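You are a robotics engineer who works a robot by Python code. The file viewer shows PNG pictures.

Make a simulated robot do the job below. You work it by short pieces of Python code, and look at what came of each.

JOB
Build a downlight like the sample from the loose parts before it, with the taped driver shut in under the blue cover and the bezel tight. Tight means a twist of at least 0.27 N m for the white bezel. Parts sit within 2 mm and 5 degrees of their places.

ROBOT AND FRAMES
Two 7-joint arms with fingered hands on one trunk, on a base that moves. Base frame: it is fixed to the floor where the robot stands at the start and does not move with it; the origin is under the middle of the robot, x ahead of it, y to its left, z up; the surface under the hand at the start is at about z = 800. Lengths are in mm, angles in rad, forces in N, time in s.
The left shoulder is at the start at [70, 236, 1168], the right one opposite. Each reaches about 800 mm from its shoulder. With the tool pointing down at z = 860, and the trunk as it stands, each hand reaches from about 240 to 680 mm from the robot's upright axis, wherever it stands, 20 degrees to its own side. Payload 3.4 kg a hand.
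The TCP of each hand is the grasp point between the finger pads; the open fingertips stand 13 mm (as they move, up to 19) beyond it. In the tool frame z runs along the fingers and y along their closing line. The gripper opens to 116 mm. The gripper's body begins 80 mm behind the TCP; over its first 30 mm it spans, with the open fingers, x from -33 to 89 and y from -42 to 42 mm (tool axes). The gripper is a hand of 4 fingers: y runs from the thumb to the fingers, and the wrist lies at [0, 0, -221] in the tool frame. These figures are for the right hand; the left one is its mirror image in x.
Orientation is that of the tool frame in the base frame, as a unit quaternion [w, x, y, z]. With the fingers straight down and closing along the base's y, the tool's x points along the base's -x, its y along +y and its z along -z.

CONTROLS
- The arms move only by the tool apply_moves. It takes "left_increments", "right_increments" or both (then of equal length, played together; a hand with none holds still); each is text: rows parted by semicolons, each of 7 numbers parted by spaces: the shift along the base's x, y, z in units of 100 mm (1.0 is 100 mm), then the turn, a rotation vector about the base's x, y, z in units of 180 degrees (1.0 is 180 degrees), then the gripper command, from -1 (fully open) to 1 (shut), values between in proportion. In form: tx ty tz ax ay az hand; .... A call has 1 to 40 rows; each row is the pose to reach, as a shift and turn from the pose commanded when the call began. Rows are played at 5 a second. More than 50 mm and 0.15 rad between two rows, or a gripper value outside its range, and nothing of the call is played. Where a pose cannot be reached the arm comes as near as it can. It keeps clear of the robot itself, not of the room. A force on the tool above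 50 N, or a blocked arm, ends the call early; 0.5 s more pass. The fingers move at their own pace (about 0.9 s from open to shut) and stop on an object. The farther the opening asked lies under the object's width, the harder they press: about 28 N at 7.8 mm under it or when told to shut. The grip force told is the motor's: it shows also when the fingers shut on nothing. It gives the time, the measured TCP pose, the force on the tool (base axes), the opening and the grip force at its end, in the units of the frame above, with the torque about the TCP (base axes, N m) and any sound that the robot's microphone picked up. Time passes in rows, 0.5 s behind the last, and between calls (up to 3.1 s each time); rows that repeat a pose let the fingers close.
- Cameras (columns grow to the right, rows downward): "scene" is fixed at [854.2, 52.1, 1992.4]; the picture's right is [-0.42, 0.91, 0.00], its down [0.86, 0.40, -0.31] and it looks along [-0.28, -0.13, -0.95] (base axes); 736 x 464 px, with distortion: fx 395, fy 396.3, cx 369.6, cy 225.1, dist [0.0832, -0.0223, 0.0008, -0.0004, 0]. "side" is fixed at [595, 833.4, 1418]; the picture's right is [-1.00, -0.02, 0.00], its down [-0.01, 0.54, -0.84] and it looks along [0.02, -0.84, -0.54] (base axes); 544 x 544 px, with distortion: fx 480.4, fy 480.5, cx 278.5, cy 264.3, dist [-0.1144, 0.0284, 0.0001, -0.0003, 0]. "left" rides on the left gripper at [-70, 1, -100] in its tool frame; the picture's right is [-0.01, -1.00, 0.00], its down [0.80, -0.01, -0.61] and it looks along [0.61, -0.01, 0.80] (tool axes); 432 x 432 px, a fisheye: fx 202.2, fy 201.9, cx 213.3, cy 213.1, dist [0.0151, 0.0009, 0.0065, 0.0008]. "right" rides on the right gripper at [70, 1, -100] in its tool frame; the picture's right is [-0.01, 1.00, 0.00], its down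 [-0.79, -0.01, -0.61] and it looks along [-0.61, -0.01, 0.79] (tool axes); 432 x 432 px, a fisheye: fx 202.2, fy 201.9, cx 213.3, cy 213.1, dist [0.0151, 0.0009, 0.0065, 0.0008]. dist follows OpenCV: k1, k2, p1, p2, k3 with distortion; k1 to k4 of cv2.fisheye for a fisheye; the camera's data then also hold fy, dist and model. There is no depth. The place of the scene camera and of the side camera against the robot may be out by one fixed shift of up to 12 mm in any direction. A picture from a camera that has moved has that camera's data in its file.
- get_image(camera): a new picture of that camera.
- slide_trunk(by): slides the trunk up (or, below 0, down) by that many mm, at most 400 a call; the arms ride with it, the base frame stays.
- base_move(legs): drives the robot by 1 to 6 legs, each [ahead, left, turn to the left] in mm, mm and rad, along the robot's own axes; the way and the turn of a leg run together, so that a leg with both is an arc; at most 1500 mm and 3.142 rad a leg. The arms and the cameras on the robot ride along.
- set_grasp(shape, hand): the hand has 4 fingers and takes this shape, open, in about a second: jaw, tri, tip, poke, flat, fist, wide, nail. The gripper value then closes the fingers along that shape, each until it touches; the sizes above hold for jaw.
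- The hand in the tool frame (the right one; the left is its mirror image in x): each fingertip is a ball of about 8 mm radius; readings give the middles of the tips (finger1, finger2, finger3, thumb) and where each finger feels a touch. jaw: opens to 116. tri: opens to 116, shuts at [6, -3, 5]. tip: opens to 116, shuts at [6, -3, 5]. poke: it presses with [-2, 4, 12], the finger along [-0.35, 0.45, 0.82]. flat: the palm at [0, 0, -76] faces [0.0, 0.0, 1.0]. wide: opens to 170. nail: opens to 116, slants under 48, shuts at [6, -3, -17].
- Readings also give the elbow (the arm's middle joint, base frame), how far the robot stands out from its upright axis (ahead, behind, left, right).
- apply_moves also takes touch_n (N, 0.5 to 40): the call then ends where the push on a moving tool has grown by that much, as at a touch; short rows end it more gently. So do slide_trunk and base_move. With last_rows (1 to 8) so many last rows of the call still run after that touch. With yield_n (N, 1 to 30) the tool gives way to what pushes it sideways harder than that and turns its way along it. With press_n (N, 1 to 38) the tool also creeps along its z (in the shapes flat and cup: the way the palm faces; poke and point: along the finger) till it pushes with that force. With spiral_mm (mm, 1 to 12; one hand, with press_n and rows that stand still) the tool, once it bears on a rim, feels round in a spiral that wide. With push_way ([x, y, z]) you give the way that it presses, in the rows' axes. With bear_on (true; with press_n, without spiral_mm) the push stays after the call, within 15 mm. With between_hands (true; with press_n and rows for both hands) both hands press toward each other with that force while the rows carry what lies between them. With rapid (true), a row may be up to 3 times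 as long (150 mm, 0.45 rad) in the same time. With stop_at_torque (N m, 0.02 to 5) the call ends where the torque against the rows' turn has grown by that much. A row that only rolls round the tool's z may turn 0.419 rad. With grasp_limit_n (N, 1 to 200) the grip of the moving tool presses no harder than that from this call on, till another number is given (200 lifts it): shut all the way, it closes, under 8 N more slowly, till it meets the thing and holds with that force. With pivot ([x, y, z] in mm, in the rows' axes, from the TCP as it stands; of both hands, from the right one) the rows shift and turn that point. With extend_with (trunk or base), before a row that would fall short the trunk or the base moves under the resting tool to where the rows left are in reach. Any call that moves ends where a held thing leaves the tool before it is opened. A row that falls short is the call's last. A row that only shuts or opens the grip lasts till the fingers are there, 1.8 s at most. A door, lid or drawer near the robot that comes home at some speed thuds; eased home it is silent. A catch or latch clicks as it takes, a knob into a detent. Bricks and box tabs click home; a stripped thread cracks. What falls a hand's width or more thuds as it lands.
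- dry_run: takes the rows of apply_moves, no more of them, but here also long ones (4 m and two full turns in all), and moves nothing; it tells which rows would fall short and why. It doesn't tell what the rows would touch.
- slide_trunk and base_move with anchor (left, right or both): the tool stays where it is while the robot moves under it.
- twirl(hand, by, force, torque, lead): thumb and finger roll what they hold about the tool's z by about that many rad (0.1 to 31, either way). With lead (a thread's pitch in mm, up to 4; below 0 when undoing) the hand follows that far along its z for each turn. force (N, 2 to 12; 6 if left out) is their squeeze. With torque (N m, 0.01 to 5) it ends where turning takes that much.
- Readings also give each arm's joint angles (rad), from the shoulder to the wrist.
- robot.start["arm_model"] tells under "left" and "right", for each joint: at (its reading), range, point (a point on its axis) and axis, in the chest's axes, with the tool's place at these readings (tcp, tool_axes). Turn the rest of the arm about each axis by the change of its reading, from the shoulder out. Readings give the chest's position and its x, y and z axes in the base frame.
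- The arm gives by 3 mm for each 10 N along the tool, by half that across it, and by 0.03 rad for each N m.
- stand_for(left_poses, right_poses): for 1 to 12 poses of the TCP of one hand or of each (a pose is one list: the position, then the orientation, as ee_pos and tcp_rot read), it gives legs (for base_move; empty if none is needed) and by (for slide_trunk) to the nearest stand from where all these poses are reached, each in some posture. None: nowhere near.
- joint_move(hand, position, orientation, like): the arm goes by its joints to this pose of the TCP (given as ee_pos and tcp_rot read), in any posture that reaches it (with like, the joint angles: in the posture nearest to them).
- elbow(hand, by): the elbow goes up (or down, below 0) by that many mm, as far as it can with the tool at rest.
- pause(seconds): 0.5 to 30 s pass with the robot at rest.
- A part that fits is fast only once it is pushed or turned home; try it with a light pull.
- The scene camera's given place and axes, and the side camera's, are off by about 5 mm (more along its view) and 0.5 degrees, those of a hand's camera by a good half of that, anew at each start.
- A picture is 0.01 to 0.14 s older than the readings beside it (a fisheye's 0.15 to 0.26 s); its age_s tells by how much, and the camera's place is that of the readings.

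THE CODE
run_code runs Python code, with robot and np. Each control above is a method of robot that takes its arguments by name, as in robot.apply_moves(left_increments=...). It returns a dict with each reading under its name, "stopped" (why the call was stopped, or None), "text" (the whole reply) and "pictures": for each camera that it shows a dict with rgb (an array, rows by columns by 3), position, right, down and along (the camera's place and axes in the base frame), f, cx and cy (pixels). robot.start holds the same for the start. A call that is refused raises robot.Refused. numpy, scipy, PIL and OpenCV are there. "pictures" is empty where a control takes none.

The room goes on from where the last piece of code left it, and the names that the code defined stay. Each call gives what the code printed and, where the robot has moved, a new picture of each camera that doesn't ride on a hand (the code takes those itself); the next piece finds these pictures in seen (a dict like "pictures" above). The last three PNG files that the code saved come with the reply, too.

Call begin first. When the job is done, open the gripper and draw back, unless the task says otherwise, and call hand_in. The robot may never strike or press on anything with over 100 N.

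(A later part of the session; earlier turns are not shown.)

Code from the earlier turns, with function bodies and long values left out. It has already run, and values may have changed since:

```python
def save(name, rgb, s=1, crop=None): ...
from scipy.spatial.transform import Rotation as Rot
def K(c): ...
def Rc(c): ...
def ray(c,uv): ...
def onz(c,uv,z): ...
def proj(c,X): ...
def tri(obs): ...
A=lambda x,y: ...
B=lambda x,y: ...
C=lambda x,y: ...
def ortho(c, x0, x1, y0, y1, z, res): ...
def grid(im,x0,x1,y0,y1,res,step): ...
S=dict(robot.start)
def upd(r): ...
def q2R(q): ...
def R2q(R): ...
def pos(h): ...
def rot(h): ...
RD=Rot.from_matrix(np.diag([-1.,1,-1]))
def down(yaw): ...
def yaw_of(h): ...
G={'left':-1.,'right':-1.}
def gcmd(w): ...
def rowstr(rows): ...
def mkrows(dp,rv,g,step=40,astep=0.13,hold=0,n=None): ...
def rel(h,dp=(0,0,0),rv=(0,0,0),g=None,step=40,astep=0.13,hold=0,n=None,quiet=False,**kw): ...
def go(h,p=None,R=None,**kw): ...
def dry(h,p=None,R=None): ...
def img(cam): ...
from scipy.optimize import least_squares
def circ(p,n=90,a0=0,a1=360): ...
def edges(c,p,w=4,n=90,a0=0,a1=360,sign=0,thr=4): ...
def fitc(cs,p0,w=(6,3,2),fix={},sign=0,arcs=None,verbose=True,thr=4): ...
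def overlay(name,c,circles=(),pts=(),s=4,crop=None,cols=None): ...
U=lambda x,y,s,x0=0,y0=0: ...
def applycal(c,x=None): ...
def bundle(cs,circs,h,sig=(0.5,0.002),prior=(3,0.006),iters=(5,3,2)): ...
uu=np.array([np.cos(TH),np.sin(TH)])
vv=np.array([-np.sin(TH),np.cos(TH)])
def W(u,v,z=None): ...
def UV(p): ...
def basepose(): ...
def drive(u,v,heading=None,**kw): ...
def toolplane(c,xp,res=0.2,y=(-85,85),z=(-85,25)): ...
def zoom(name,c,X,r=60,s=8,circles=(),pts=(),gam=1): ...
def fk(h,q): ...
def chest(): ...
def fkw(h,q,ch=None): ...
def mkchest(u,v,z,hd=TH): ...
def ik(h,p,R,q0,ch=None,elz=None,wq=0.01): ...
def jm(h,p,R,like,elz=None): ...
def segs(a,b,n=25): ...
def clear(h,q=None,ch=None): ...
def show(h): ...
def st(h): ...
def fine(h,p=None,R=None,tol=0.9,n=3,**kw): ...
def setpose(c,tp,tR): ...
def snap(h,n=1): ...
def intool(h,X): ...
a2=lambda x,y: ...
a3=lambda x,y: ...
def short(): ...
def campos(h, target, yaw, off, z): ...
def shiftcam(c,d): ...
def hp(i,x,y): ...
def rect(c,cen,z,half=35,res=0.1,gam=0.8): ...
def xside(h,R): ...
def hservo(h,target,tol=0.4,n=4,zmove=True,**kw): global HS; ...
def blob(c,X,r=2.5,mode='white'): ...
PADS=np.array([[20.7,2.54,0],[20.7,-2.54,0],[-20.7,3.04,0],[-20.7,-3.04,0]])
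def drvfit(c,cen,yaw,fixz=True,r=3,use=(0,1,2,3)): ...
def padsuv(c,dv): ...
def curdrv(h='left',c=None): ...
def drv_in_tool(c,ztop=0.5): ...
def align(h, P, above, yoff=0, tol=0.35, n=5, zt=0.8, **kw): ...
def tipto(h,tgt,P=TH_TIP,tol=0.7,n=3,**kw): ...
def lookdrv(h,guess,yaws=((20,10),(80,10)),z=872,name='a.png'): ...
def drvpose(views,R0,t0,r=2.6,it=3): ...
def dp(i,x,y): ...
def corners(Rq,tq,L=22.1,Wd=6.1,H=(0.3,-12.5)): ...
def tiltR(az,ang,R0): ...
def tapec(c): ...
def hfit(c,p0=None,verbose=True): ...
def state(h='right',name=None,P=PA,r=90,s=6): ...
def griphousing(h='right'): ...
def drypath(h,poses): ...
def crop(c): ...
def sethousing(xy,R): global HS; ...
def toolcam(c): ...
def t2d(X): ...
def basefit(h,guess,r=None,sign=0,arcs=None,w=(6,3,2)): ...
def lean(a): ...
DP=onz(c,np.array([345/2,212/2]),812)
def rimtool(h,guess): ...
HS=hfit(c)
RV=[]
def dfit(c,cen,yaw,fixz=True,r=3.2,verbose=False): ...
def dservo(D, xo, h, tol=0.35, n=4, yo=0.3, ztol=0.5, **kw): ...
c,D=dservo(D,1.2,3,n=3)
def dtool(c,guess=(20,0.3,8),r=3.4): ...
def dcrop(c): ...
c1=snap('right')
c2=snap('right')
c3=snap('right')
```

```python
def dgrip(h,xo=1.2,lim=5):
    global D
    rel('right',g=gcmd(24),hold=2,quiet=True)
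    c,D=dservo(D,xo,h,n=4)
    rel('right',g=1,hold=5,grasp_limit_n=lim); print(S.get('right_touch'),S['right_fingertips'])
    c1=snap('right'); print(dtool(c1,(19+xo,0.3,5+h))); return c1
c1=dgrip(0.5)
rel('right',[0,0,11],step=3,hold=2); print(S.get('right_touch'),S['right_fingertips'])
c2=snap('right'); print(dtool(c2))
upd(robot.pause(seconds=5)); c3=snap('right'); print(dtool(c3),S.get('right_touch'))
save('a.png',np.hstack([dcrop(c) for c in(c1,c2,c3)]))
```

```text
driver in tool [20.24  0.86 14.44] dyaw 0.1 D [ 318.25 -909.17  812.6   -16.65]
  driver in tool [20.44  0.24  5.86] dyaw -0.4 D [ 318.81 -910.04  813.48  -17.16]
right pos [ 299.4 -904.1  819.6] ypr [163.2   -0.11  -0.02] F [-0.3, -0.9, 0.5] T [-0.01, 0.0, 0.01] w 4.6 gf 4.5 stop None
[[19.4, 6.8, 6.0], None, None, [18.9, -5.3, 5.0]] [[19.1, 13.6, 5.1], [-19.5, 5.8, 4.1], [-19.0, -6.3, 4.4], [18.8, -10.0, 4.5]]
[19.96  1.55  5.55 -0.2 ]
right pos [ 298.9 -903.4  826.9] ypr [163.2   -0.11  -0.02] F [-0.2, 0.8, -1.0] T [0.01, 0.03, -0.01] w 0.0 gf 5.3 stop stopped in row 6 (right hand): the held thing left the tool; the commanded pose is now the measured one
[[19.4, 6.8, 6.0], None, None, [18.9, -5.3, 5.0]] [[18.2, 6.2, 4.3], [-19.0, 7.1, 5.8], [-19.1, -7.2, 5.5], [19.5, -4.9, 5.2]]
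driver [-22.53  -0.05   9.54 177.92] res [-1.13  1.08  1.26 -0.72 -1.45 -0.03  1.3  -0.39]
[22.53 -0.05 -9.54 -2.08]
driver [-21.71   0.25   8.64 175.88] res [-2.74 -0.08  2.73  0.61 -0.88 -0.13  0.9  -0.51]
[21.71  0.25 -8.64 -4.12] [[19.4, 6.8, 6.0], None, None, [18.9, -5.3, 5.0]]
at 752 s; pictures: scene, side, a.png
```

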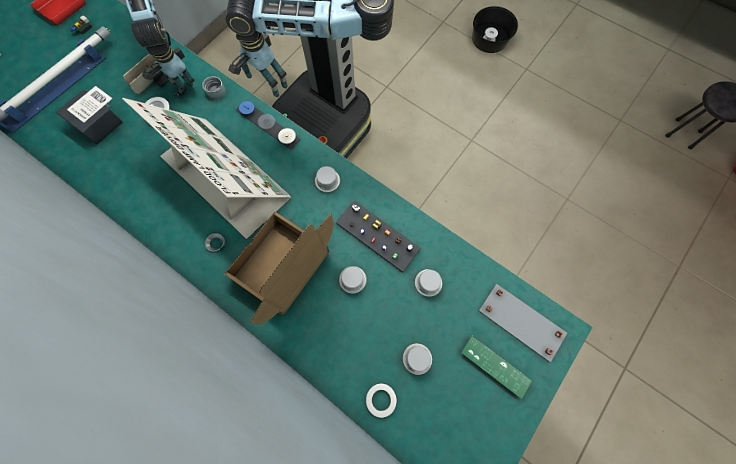

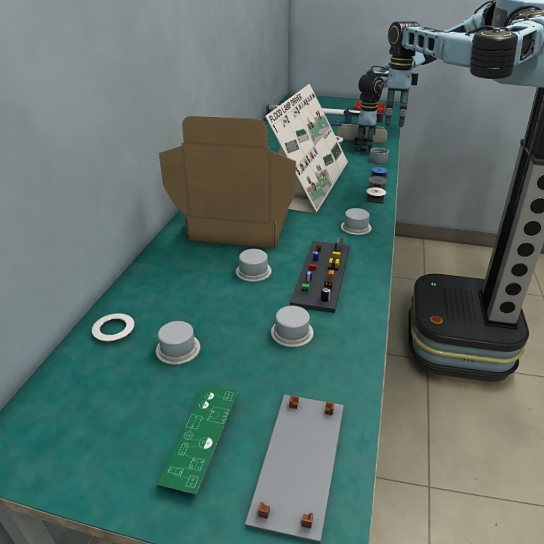

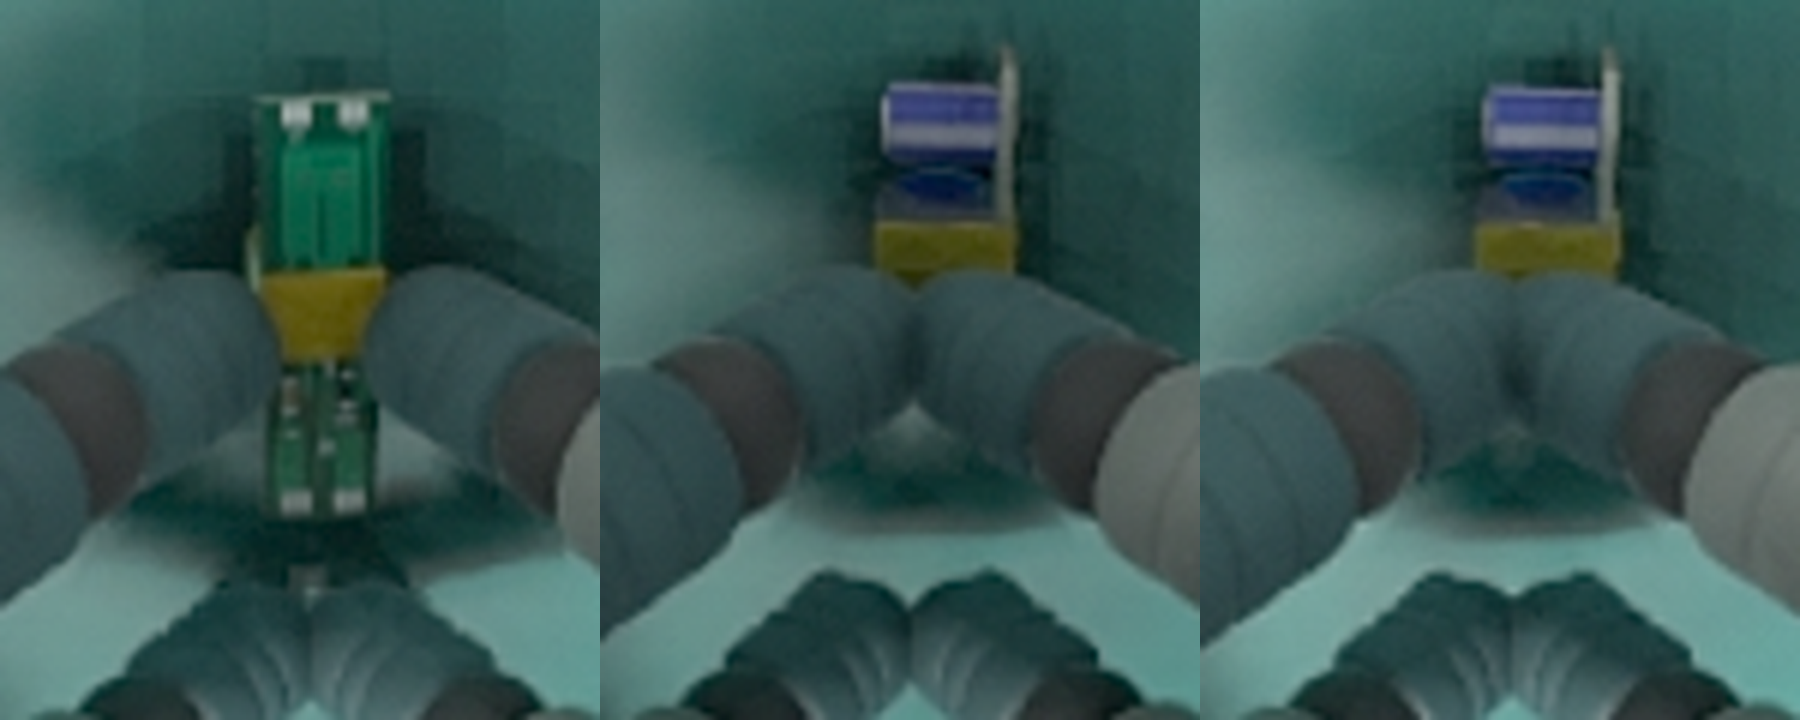

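```python
rel('right',[0,0,30],g=gcmd(50),step=10,quiet=True)
DS=np.array([319,-909,806.]); SV=[]
for yw,off,z in((163,45,830),(253,-25,835),(253,-70,822)):
    go('right',campos('right',DS,yw,off,860),down(yw),step=25,astep=0.14,quiet=True)
    if off>-50: go('right',campos('right',DS,yw,off,z),down(yw),step=10,hold=3,quiet=True)
    else: go('right',campos('right',DS,yw,-40,850),tiltR(73,25,down(yw)),step=10,hold=3,quiet=True)
    SV.append(snap('right',3))
save('a.png',np.hstack([zoom(None,c,DS,r=45,s=7,gam=0.7) for c in SV])); show('right')
```

```text
None origin 174 76 scale 7
None origin 171 161 scale 7
None origin 169 139 scale 7
right pos [ 332.6 -869.   849.6] ypr [-105.42    7.44  -23.76] F [0.0, -0.4, -0.7] T [0.0, 0.02, 0.03] w 48.9 gf 0.1 stop None
at 763 s; pictures: scene, side, a.png
```

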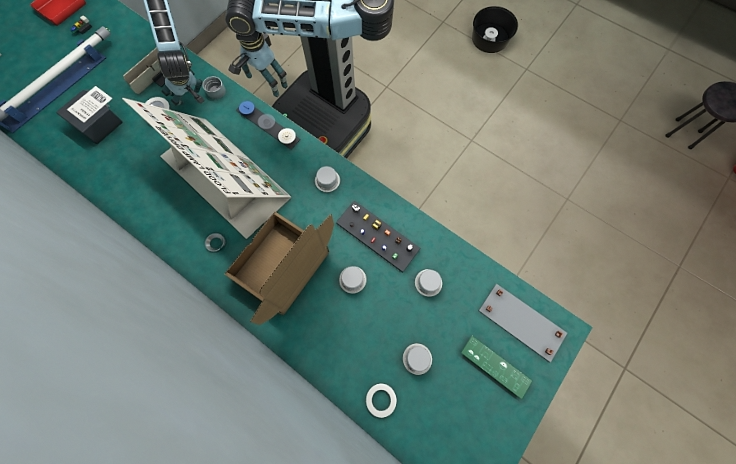

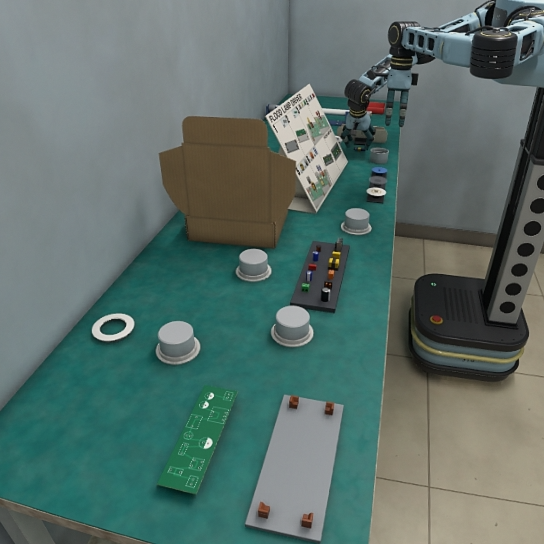

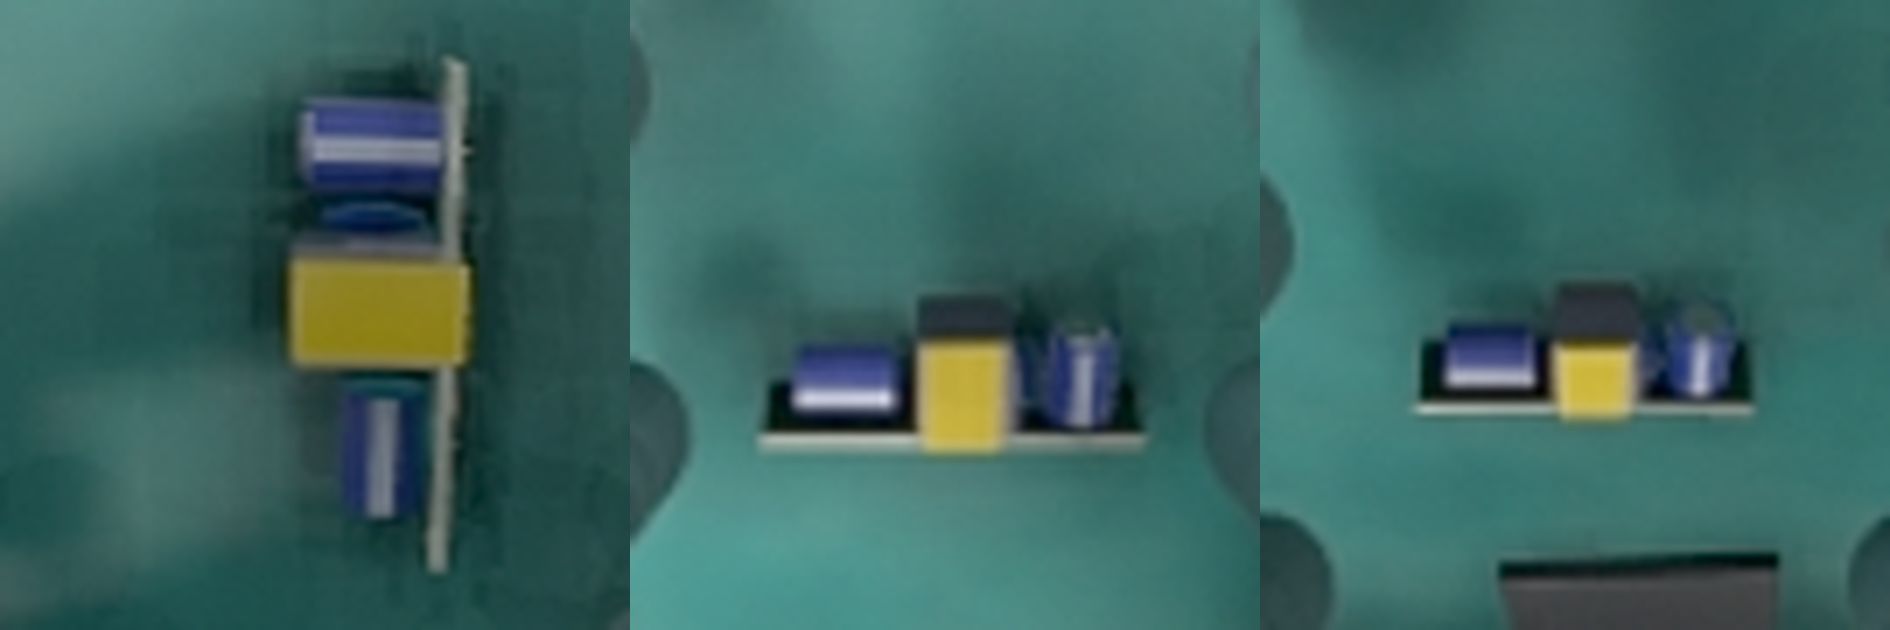

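```python
e1=onz(SV[1],U(130,440,7,171,161),811.5); e2=onz(SV[1],U(515,440,7,171,161),811.5); print(e1,e2,np.linalg.norm(e2-e1))
f1=onz(SV[0],U(437,572,7,174,76),811.5); f2=onz(SV[0],U(456,60,7,174,76),811.5); print(f1,f2,np.linalg.norm(f2-f1))
mid=(e1+e2+f1+f2)/4; yw=np.degrees(np.arctan2(*(e2-e1+f2-f1)[1::-1])); print(mid,yw)
n=np.array([-np.sin(np.radians(yw)),np.cos(np.radians(yw)),0])   # toward the component side
R=down(yw+270)
go('right',np.r_[(mid-n*(19+16))[:2],850],R,g=gcmd(6),step=20,astep=0.12,quiet=True)
go('right',np.r_[(mid-n*(19+14))[:2],819],R,step=8,hold=2,touch_n=2)
c=snap('right',2); save('a.png',zoom(None,c,mid,r=60,s=8,gam=0.7,pts=[e1,e2,mid])); print(intool('right',mid))
```

```text
[ 293.93 -914.76  811.5 ] [ 336.72 -928.39  811.5 ] 44.90602860753282
[ 295.51 -912.42  811.5 ] [ 338.46 -925.95  811.5 ] 45.033575684768465
[ 316.16 -920.38  811.5 ] -17.577037116131063
right pos [ 306.4 -949.4  818. ] ypr [-107.82   -0.07   -0.09] F [0.0, 0.4, -0.3] T [0.02, 0.0, 0.01] w 4.7 gf 0.1 stop None
None origin 156 90 scale 8
[30.62  0.4   6.46]
at 766 s; pictures: scene, side, a.png
```

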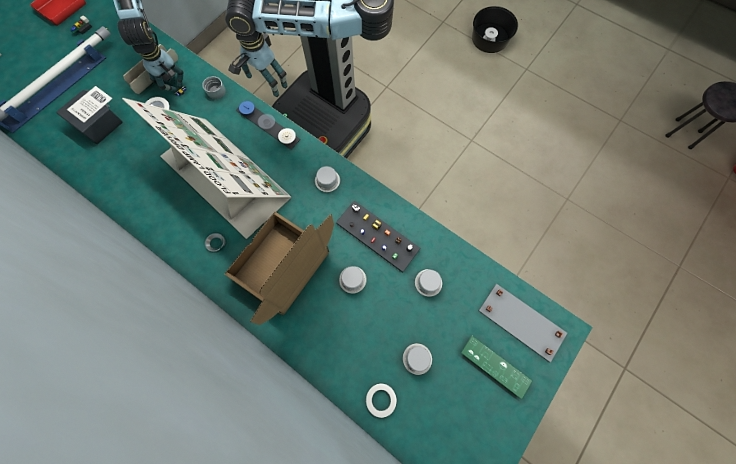

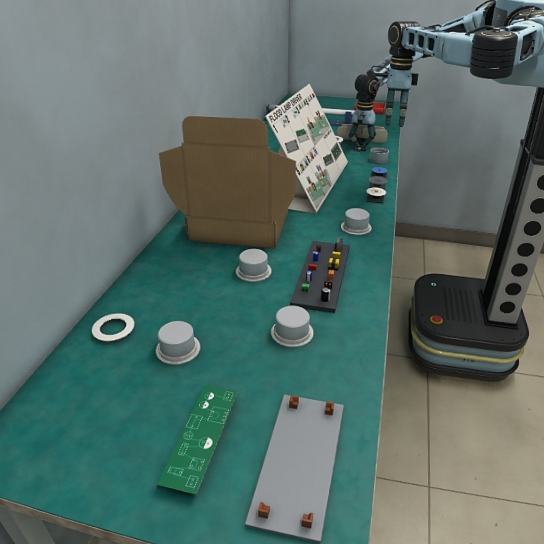

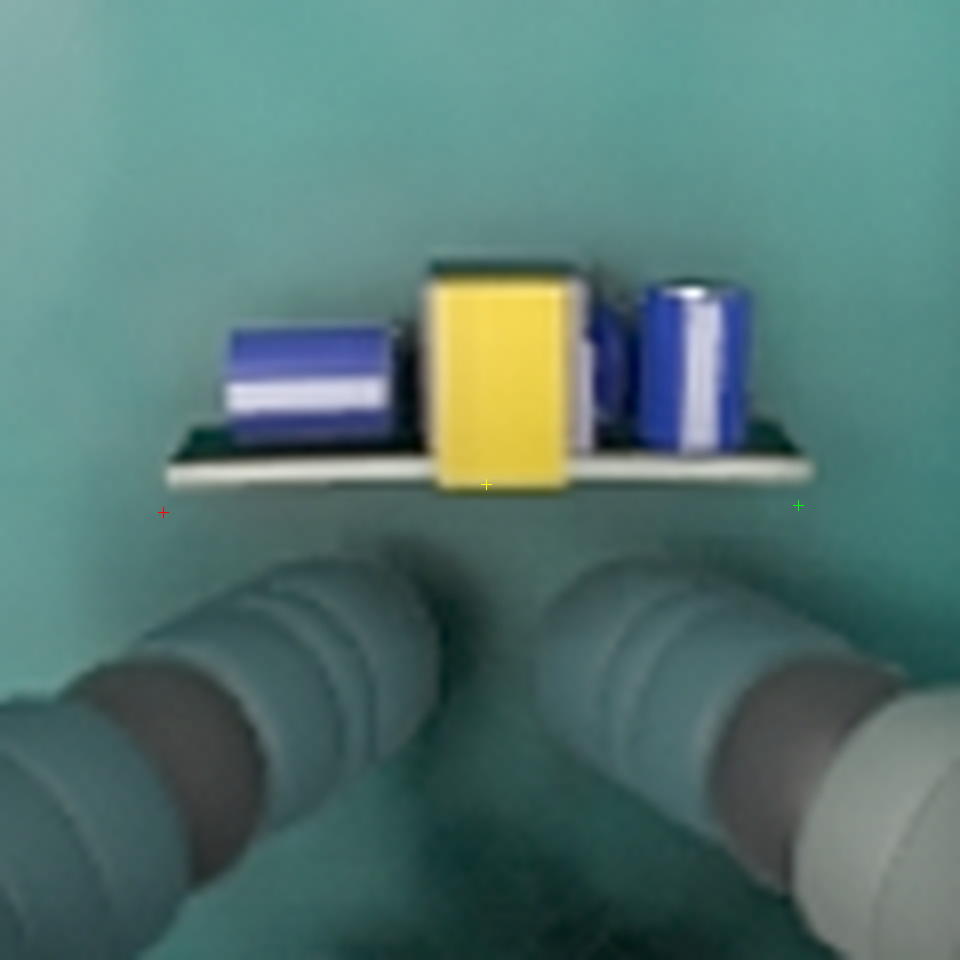

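```python
def path(h,pts,g=None,**kw):
    if g is not None: G[h]=g
    rows=[list(np.array(p[:3])/100)+list(np.array(p[3:6])/np.pi if len(p)>3 else [0,0,0])+[p[6] if len(p)>6 else G[h]] for p in pts]
    G[h]=rows[-1][6]
    r=upd(robot.apply_moves(**{h+'_increments':rowstr(rows)},**kw)); show(h); return r
rel('right',[0,0,-6],step=0.7,touch_n=1.5); zt=pos('right')[2]
rel('right',[0,0,1.2],hold=2)
ez=np.array([0,0,1.])
path('right',[n*a+ez*b for a,b in[(1.5,0),(3,0),(4.2,0.2),(5.5,1.2),(7,2.6),(8.5,4),(10.5,5.6),(12.5,7),(14.5,8),(16.5,8.7),(18.5,9.2),(18.5,9.2),(16,12),(13,18),(10,25),(10,25)]],touch_n=6)
c=snap('right',2); save('a.png',zoom(None,c,mid,r=60,s=8,gam=0.7))
```

```text
right pos [ 307.6 -950.1  815.3] ypr [-107.82   -0.16   -0.03] F [-0.5, 0.7, 1.7] T [-0.03, 0.03, -0.01] w 7.0 gf 0.1 stop stopped in row 7 (right hand): the force on the tool changed by as much as was asked; the commanded pose now lies on the row's line, as far along as the tool got
right pos [ 307.2 -949.4  815.4] ypr [-107.82   -0.16   -0.03] F [-0.4, 0.2, -0.3] T [-0.02, -0.04, -0.02] w 6.8 gf 0.0 stop None
right pos [ 311.6 -939.5  841.5] ypr [-107.82   -0.32   -0.05] F [0.2, -0.8, 0.3] T [0.03, -0.02, -0.01] w 6.9 gf 0.0 stop None
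None origin 152 93 scale 8
at 772 s; pictures: scene, side, a.png
```

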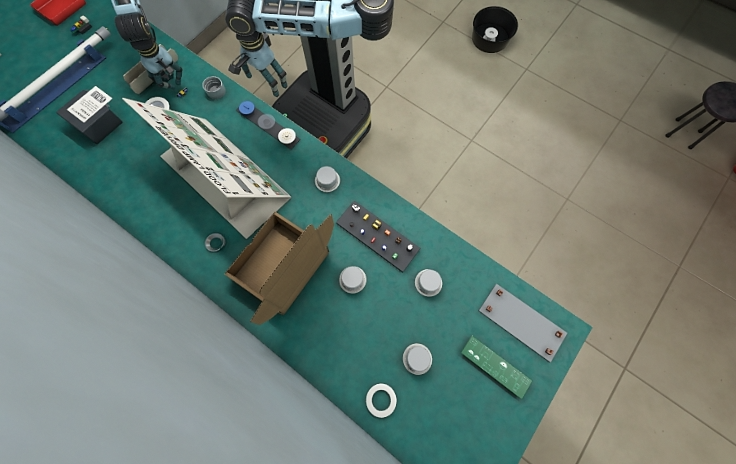

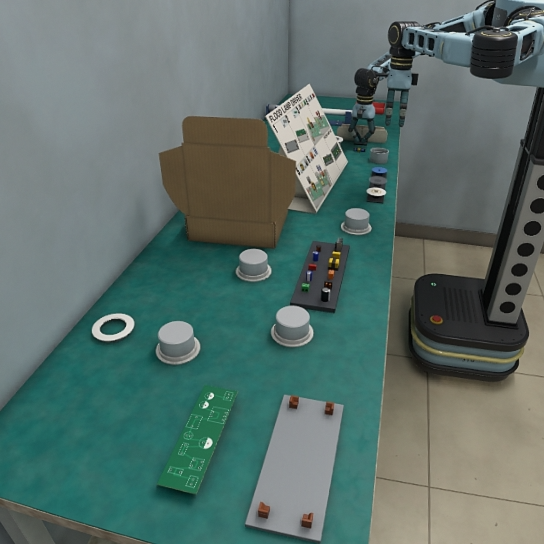

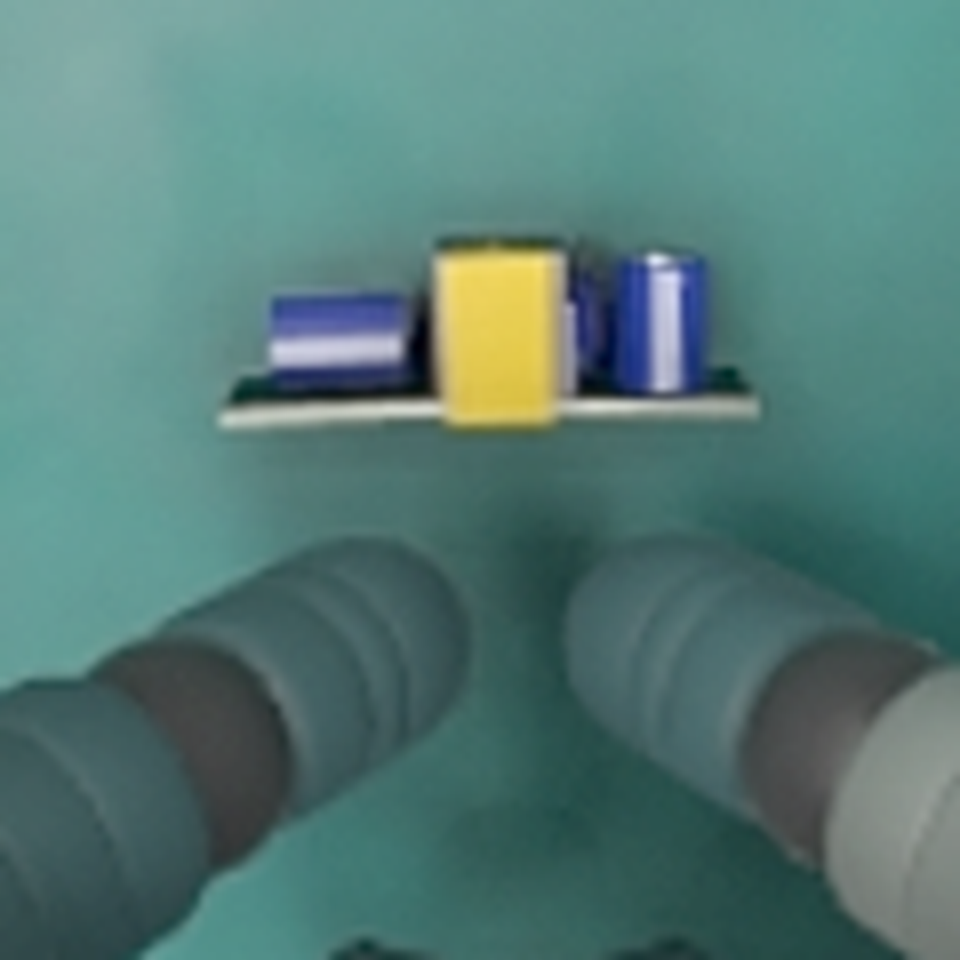

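```python
tm=onz(c,U(500,430,8,152,93),811.8); print(tm,(tm-mid)@n)
go('right',np.r_[(tm-n*(19+12))[:2],822],R,step=8,quiet=True)
rel('right',[0,0,-9],step=0.7,touch_n=1.5); rel('right',[0,0,1.0],hold=1,quiet=True)
ims=[]
def cr(c): return overlay(None,dict(c,rgb=(255*(c['rgb']/255.)**0.7).astype(np.uint8)),s=5,crop=(160,105,270,215))
ims.append(cr(snap('right')))
for a,b in[(5,0),(3,0.3),(3,1.2),(3,1.5),(3,1.5)]:
    rel('right',n*a+ez*b,step=1.5,hold=1,touch_n=5); ims.append(cr(snap('right')))
save('a.png',np.vstack([np.hstack(ims[:3]),np.hstack(ims[3:])]))
```

```text
[ 318.64 -915.3   811.8 ] 5.595076562234713
right pos [ 308.5 -945.6  813.4] ypr [-107.41    0.18   -0.14] F [0.4, 0.3, 0.4] T [0.01, 0.0, -0.02] w 7.0 gf 0.0 stop stopped in row 13 (right hand): the force on the tool changed by as much as was asked; the commanded pose now lies on the row's line, as far along as the tool got
right pos [ 308.6 -939.8  815.6] ypr [-107.41    0.18   -0.14] F [0.7, -0.8, 0.3] T [0.01, 0.02, 0.03] w 7.2 gf 0.0 stop None
right pos [ 310.4 -937.2  816.6] ypr [-107.41    0.18   -0.14] F [-0.7, 0.0, -0.6] T [0.03, -0.03, 0.01] w 7.2 gf 0.1 stop None
right pos [ 311.5 -934.4  818.1] ypr [-107.41    0.18   -0.14] F [-0.4, 0.2, -0.1] T [0.01, 0.0, -0.01] w 7.2 gf 0.0 stop None
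right pos [ 311.2 -932.   819.2] ypr [-107.41    0.18   -0.14] F [-0.3, -0.3, 0.0] T [0.01, 0.0, 0.04] w 7.2 gf 0.1 stop None
right pos [ 314.5 -929.7  821.2] ypr [-107.41    0.18   -0.14] F [0.2, -0.3, 0.3] T [-0.01, -0.01, 0.02] w 7.2 gf 0.1 stop None
at 782 s; pictures: scene, side, a.png
```

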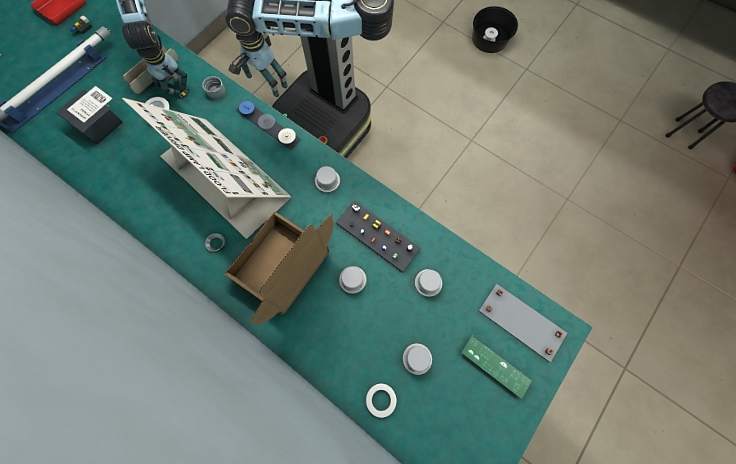

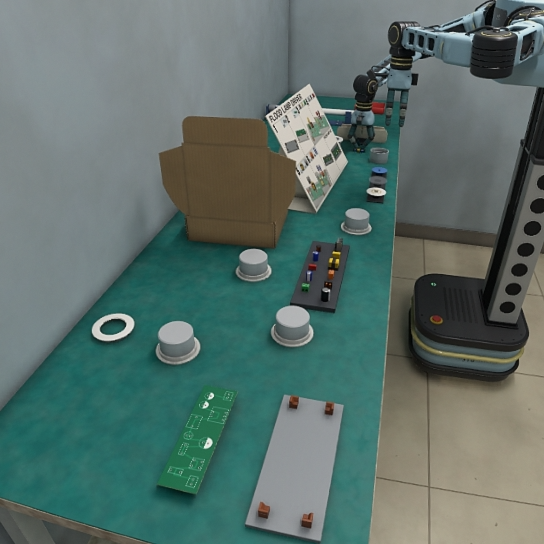

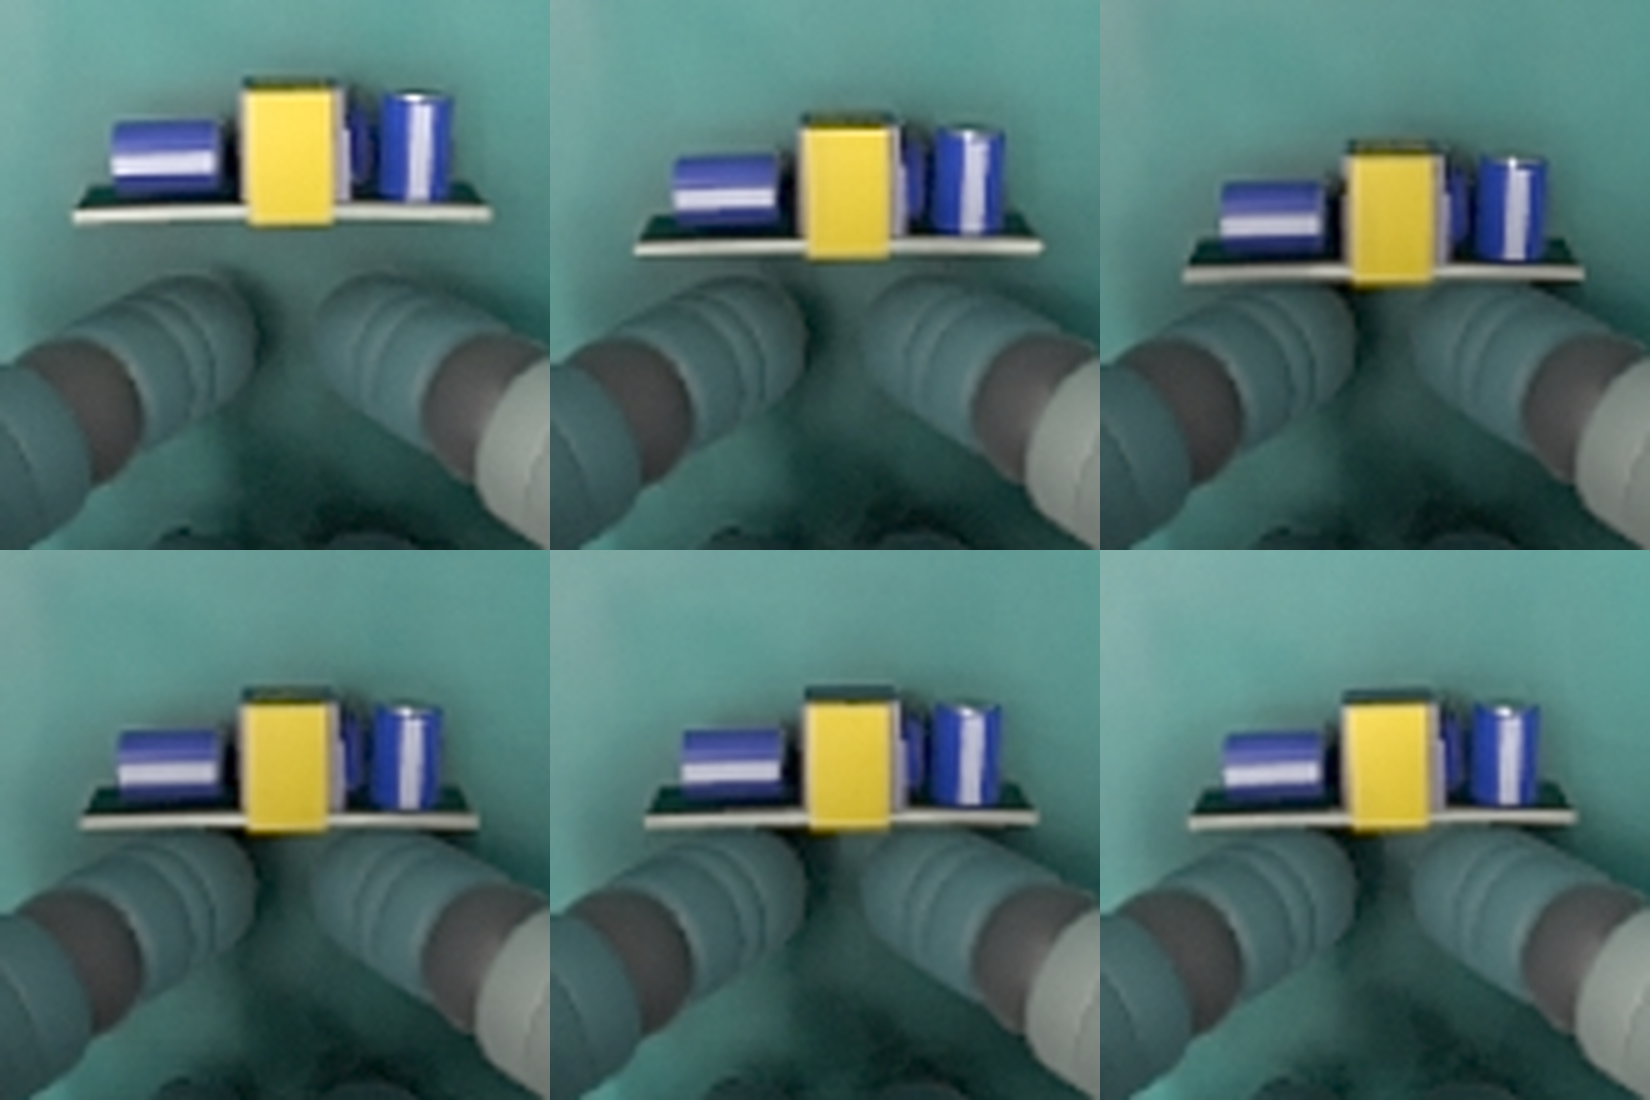

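```python
c=snap('right'); e1=onz(c,U(1188-1100,822-550,5,160,105),811.8); e2=onz(c,U(1578-1100,817-550,5,160,105),811.8)
yw=np.degrees(np.arctan2(*(e2-e1)[1::-1])); n=np.array([-np.sin(np.radians(yw)),np.cos(np.radians(yw)),0]); DC=(e1+e2)/2+n*5.6; print(DC,UV(DC),yw,np.linalg.norm(e2-e1))
rel('right',-n*4+ez*45,step=10,g=gcmd(60),quiet=True)
go('right',np.r_[DC[:2],870],down(165),astep=0.14,quiet=True)
R=down(yw+90)
go('right',np.r_[(DC-n*19)[:2],865],R,astep=0.14,quiet=True)
go('right',np.r_[(DC-n*19)[:2],835],R,step=10,hold=2)
c=snap('right',2); save('a.png',zoom(None,c,DC,r=80,s=6,gam=0.7,pts=[e1,e2,DC])); print(intool('right',DC))
```

```text
[ 323.83 -900.82  811.8 ] [ 505.46 -812.93] -16.972477299922243 45.873061401462216
right pos [ 317.1 -917.1  835. ] ypr [73.17 -0.48 -0.07] F [1.0, 0.7, 0.0] T [0.0, 0.01, -0.04] w 59.0 gf 0.0 stop None
None origin 133 123 scale 6
[-17.5   -1.53  23.24]
at 791 s; pictures: scene, side, a.png
```

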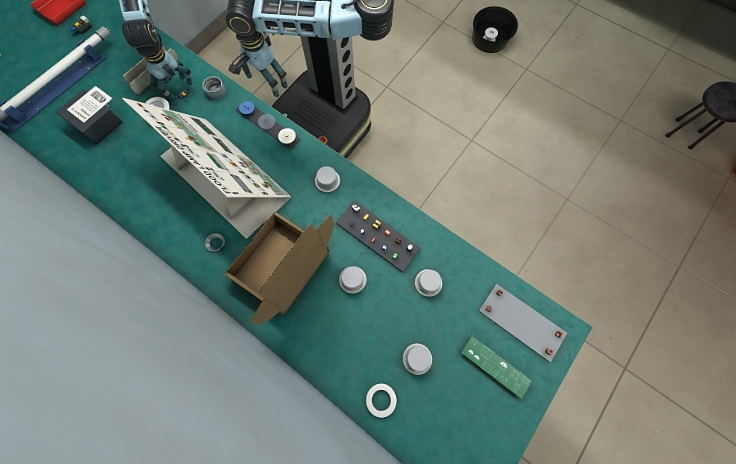

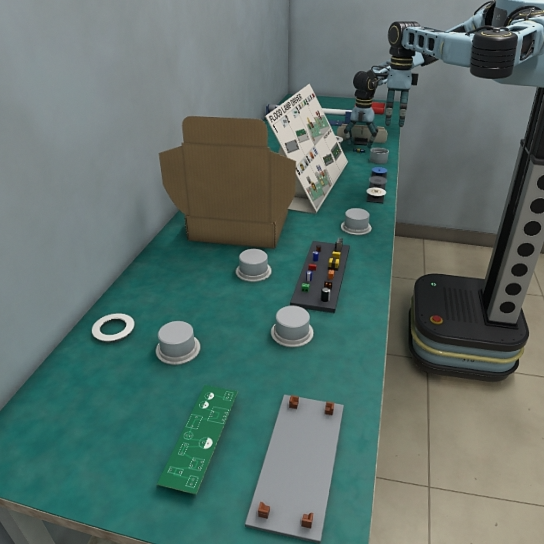

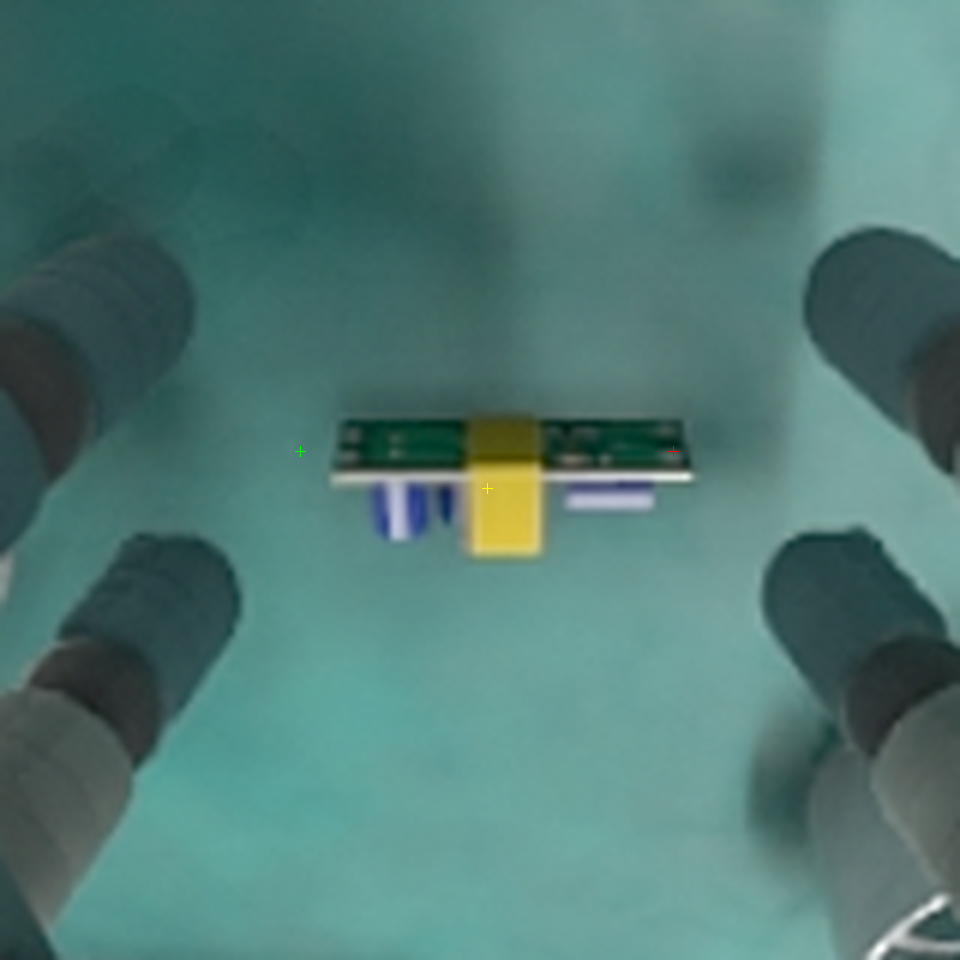

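```python
e1=onz(c,U(333,478,6,133,123),811.8); e2=onz(c,U(692,477,6,133,123),811.8); print(np.linalg.norm(e2-e1),intool('right',e1),intool('right',e2))
t1=onz(c,U(506,463,6,133,123),812); t2=onz(c,U(506,556,6,133,123),812); print(intool('right',t1),intool('right',t2))
tc=np.array([intool('right',(t1+t2)/2)[0],intool('right',(e1+e2)/2)[1],0]); d=rot('right').apply(tc-[-19,0.3,0])
rel('right',np.r_[d[:2],-15],step=5,hold=1,g=gcmd(54))
rel('right',[0,0,-9],step=0.7,touch_n=1.5)
c1=snap('right'); 
rel('right',[0,0,-0.5],g=1,hold=6,grasp_limit_n=5); print(S.get('right_touch'),S['right_fingertips'])
c2=snap('right'); save('a.png',np.hstack([zoom(None,c,DC,r=80,s=6,gam=0.7) for c in(c1,c2)]))
```

```text
44.856438411646046 [-15.88 -20.7   23.39] [-15.87  24.16  23.02]
[-13.65   0.89  23.01] [-28.15   0.89  23.03]
right pos [ 317.4 -916.2  818.9] ypr [73.26 -0.23 -0.12] F [0.3, 0.2, -0.1] T [0.02, -0.02, -0.01] w 54.1 gf 0.1 stop None
right pos [ 317.8 -917.1  813.9] ypr [73.26 -0.23 -0.12] F [0.3, 0.4, -0.4] T [-0.01, 0.0, -0.01] w 54.1 gf 0.1 stop stopped in row 13 (right hand): the force on the tool changed by as much as was asked; the commanded pose now lies on the row's line, as far along as the tool got
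right pos [ 316.7 -916.5  813.1] ypr [73.26 -0.3  -0.21] F [0.7, -0.5, 1.4] T [0.01, 0.05, 0.01] w 8.9 gf 4.9 stop None
[None, [-17.8, 19.4, 4.1], [-18.8, -17.0, 4.5], None] [[19.1, 7.9, 5.1], [-19.5, 25.7, 4.1], [-18.9, -22.7, 3.7], [19.5, -3.8, 3.6]]
None origin 134 141 scale 6
None origin 132 142 scale 6
at 799 s; pictures: scene, side, a.png
```

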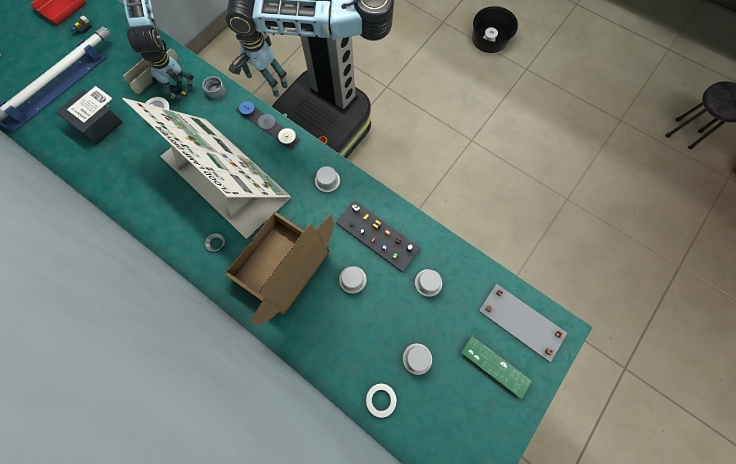

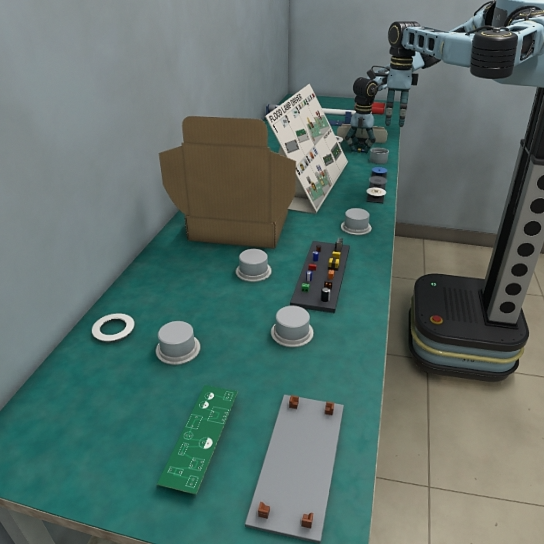

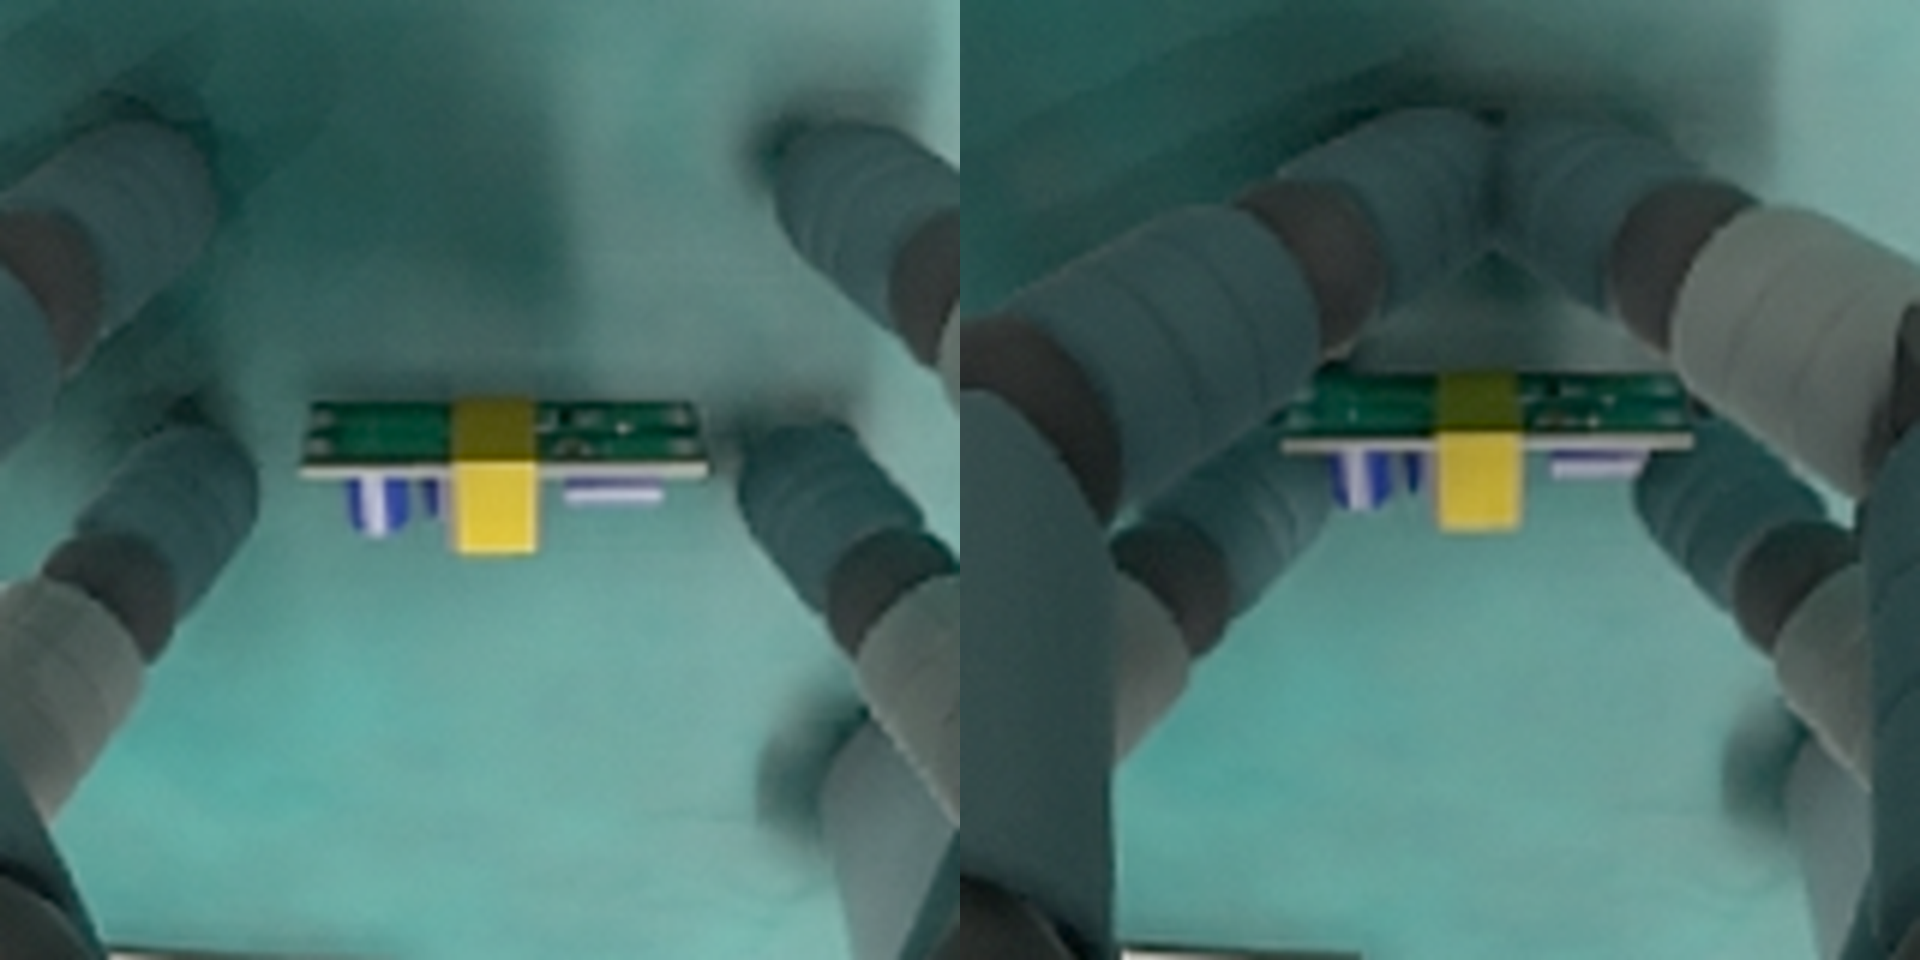

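```python
PB=np.array([-19,0.3,4.5])
def gop(h,P,X,R,**kw):
    # move so that tool point P lands on X with orientation R, along a straight line of P
    p0=pos(h)+rot(h).apply(P); R0=rot(h); rv=(R*R0.inv()).as_rotvec(); step=kw.pop('step',15); astep=kw.pop('astep',0.1); hold=kw.pop('hold',1)
    nn=int(max(1,np.ceil(np.linalg.norm(np.array(X)-p0)/step),np.ceil(np.linalg.norm(rv)/astep))); pts=[]
    for i in range(1,nn+1):
        f=i/nn; Ri=Rot.from_rotvec(rv*f)*R0; pts.append(np.r_[p0+(np.array(X)-p0)*f-Ri.apply(P)-pos(h),rv*f])
    return path(h,pts+[pts[-1]]*hold,**kw)
rel('right',[0,0,12],step=3,hold=1); c1=snap('right')
XD=W(505,-815,830)
gop('right',PB,XD,down(167.9),astep=0.12)
R70=tiltR(167.9,68,down(167.9)); drypath('right',[(XD-R70.apply(PB),R70)])
c2=snap('right'); print(S.get('right_touch')); print('body at',UV(XD-R70.apply(PB)+R70.apply([0,0,-100])),UV(HS))
save('a.png',np.hstack([overlay(None,c,s=5,crop=(134,141,294,301)) for c in(c1,c2)]))
```

```text
right pos [ 316.4 -917.2  823.4] ypr [73.33 -0.3  -0.21] F [0.0, -0.3, -0.5] T [-0.02, -0.03, 0.04] w 8.4 gf 5.2 stop None
right pos [ 343.  -905.7  835.8] ypr [167.6    0.14  -0.22] F [-0.1, -0.1, -0.7] T [0.03, -0.02, -0.01] w 8.4 gf 5.5 stop None
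right hand would fall short: row 1 (row 1: joint 3, 5 at its end (1 is at the shoulder); short by 7.0 mm and 0.367 rad; another posture of the arm reaches the last pose; with extend_with the robot looks for a place from which the rows are in reach)
[None, [-18.3, 19.0, 4.1], [-18.1, -17.2, 3.6], None]
body at [ 415.23 -814.7 ] [ 425.8  -736.78]
at 806 s; pictures: scene, side, a.png
```

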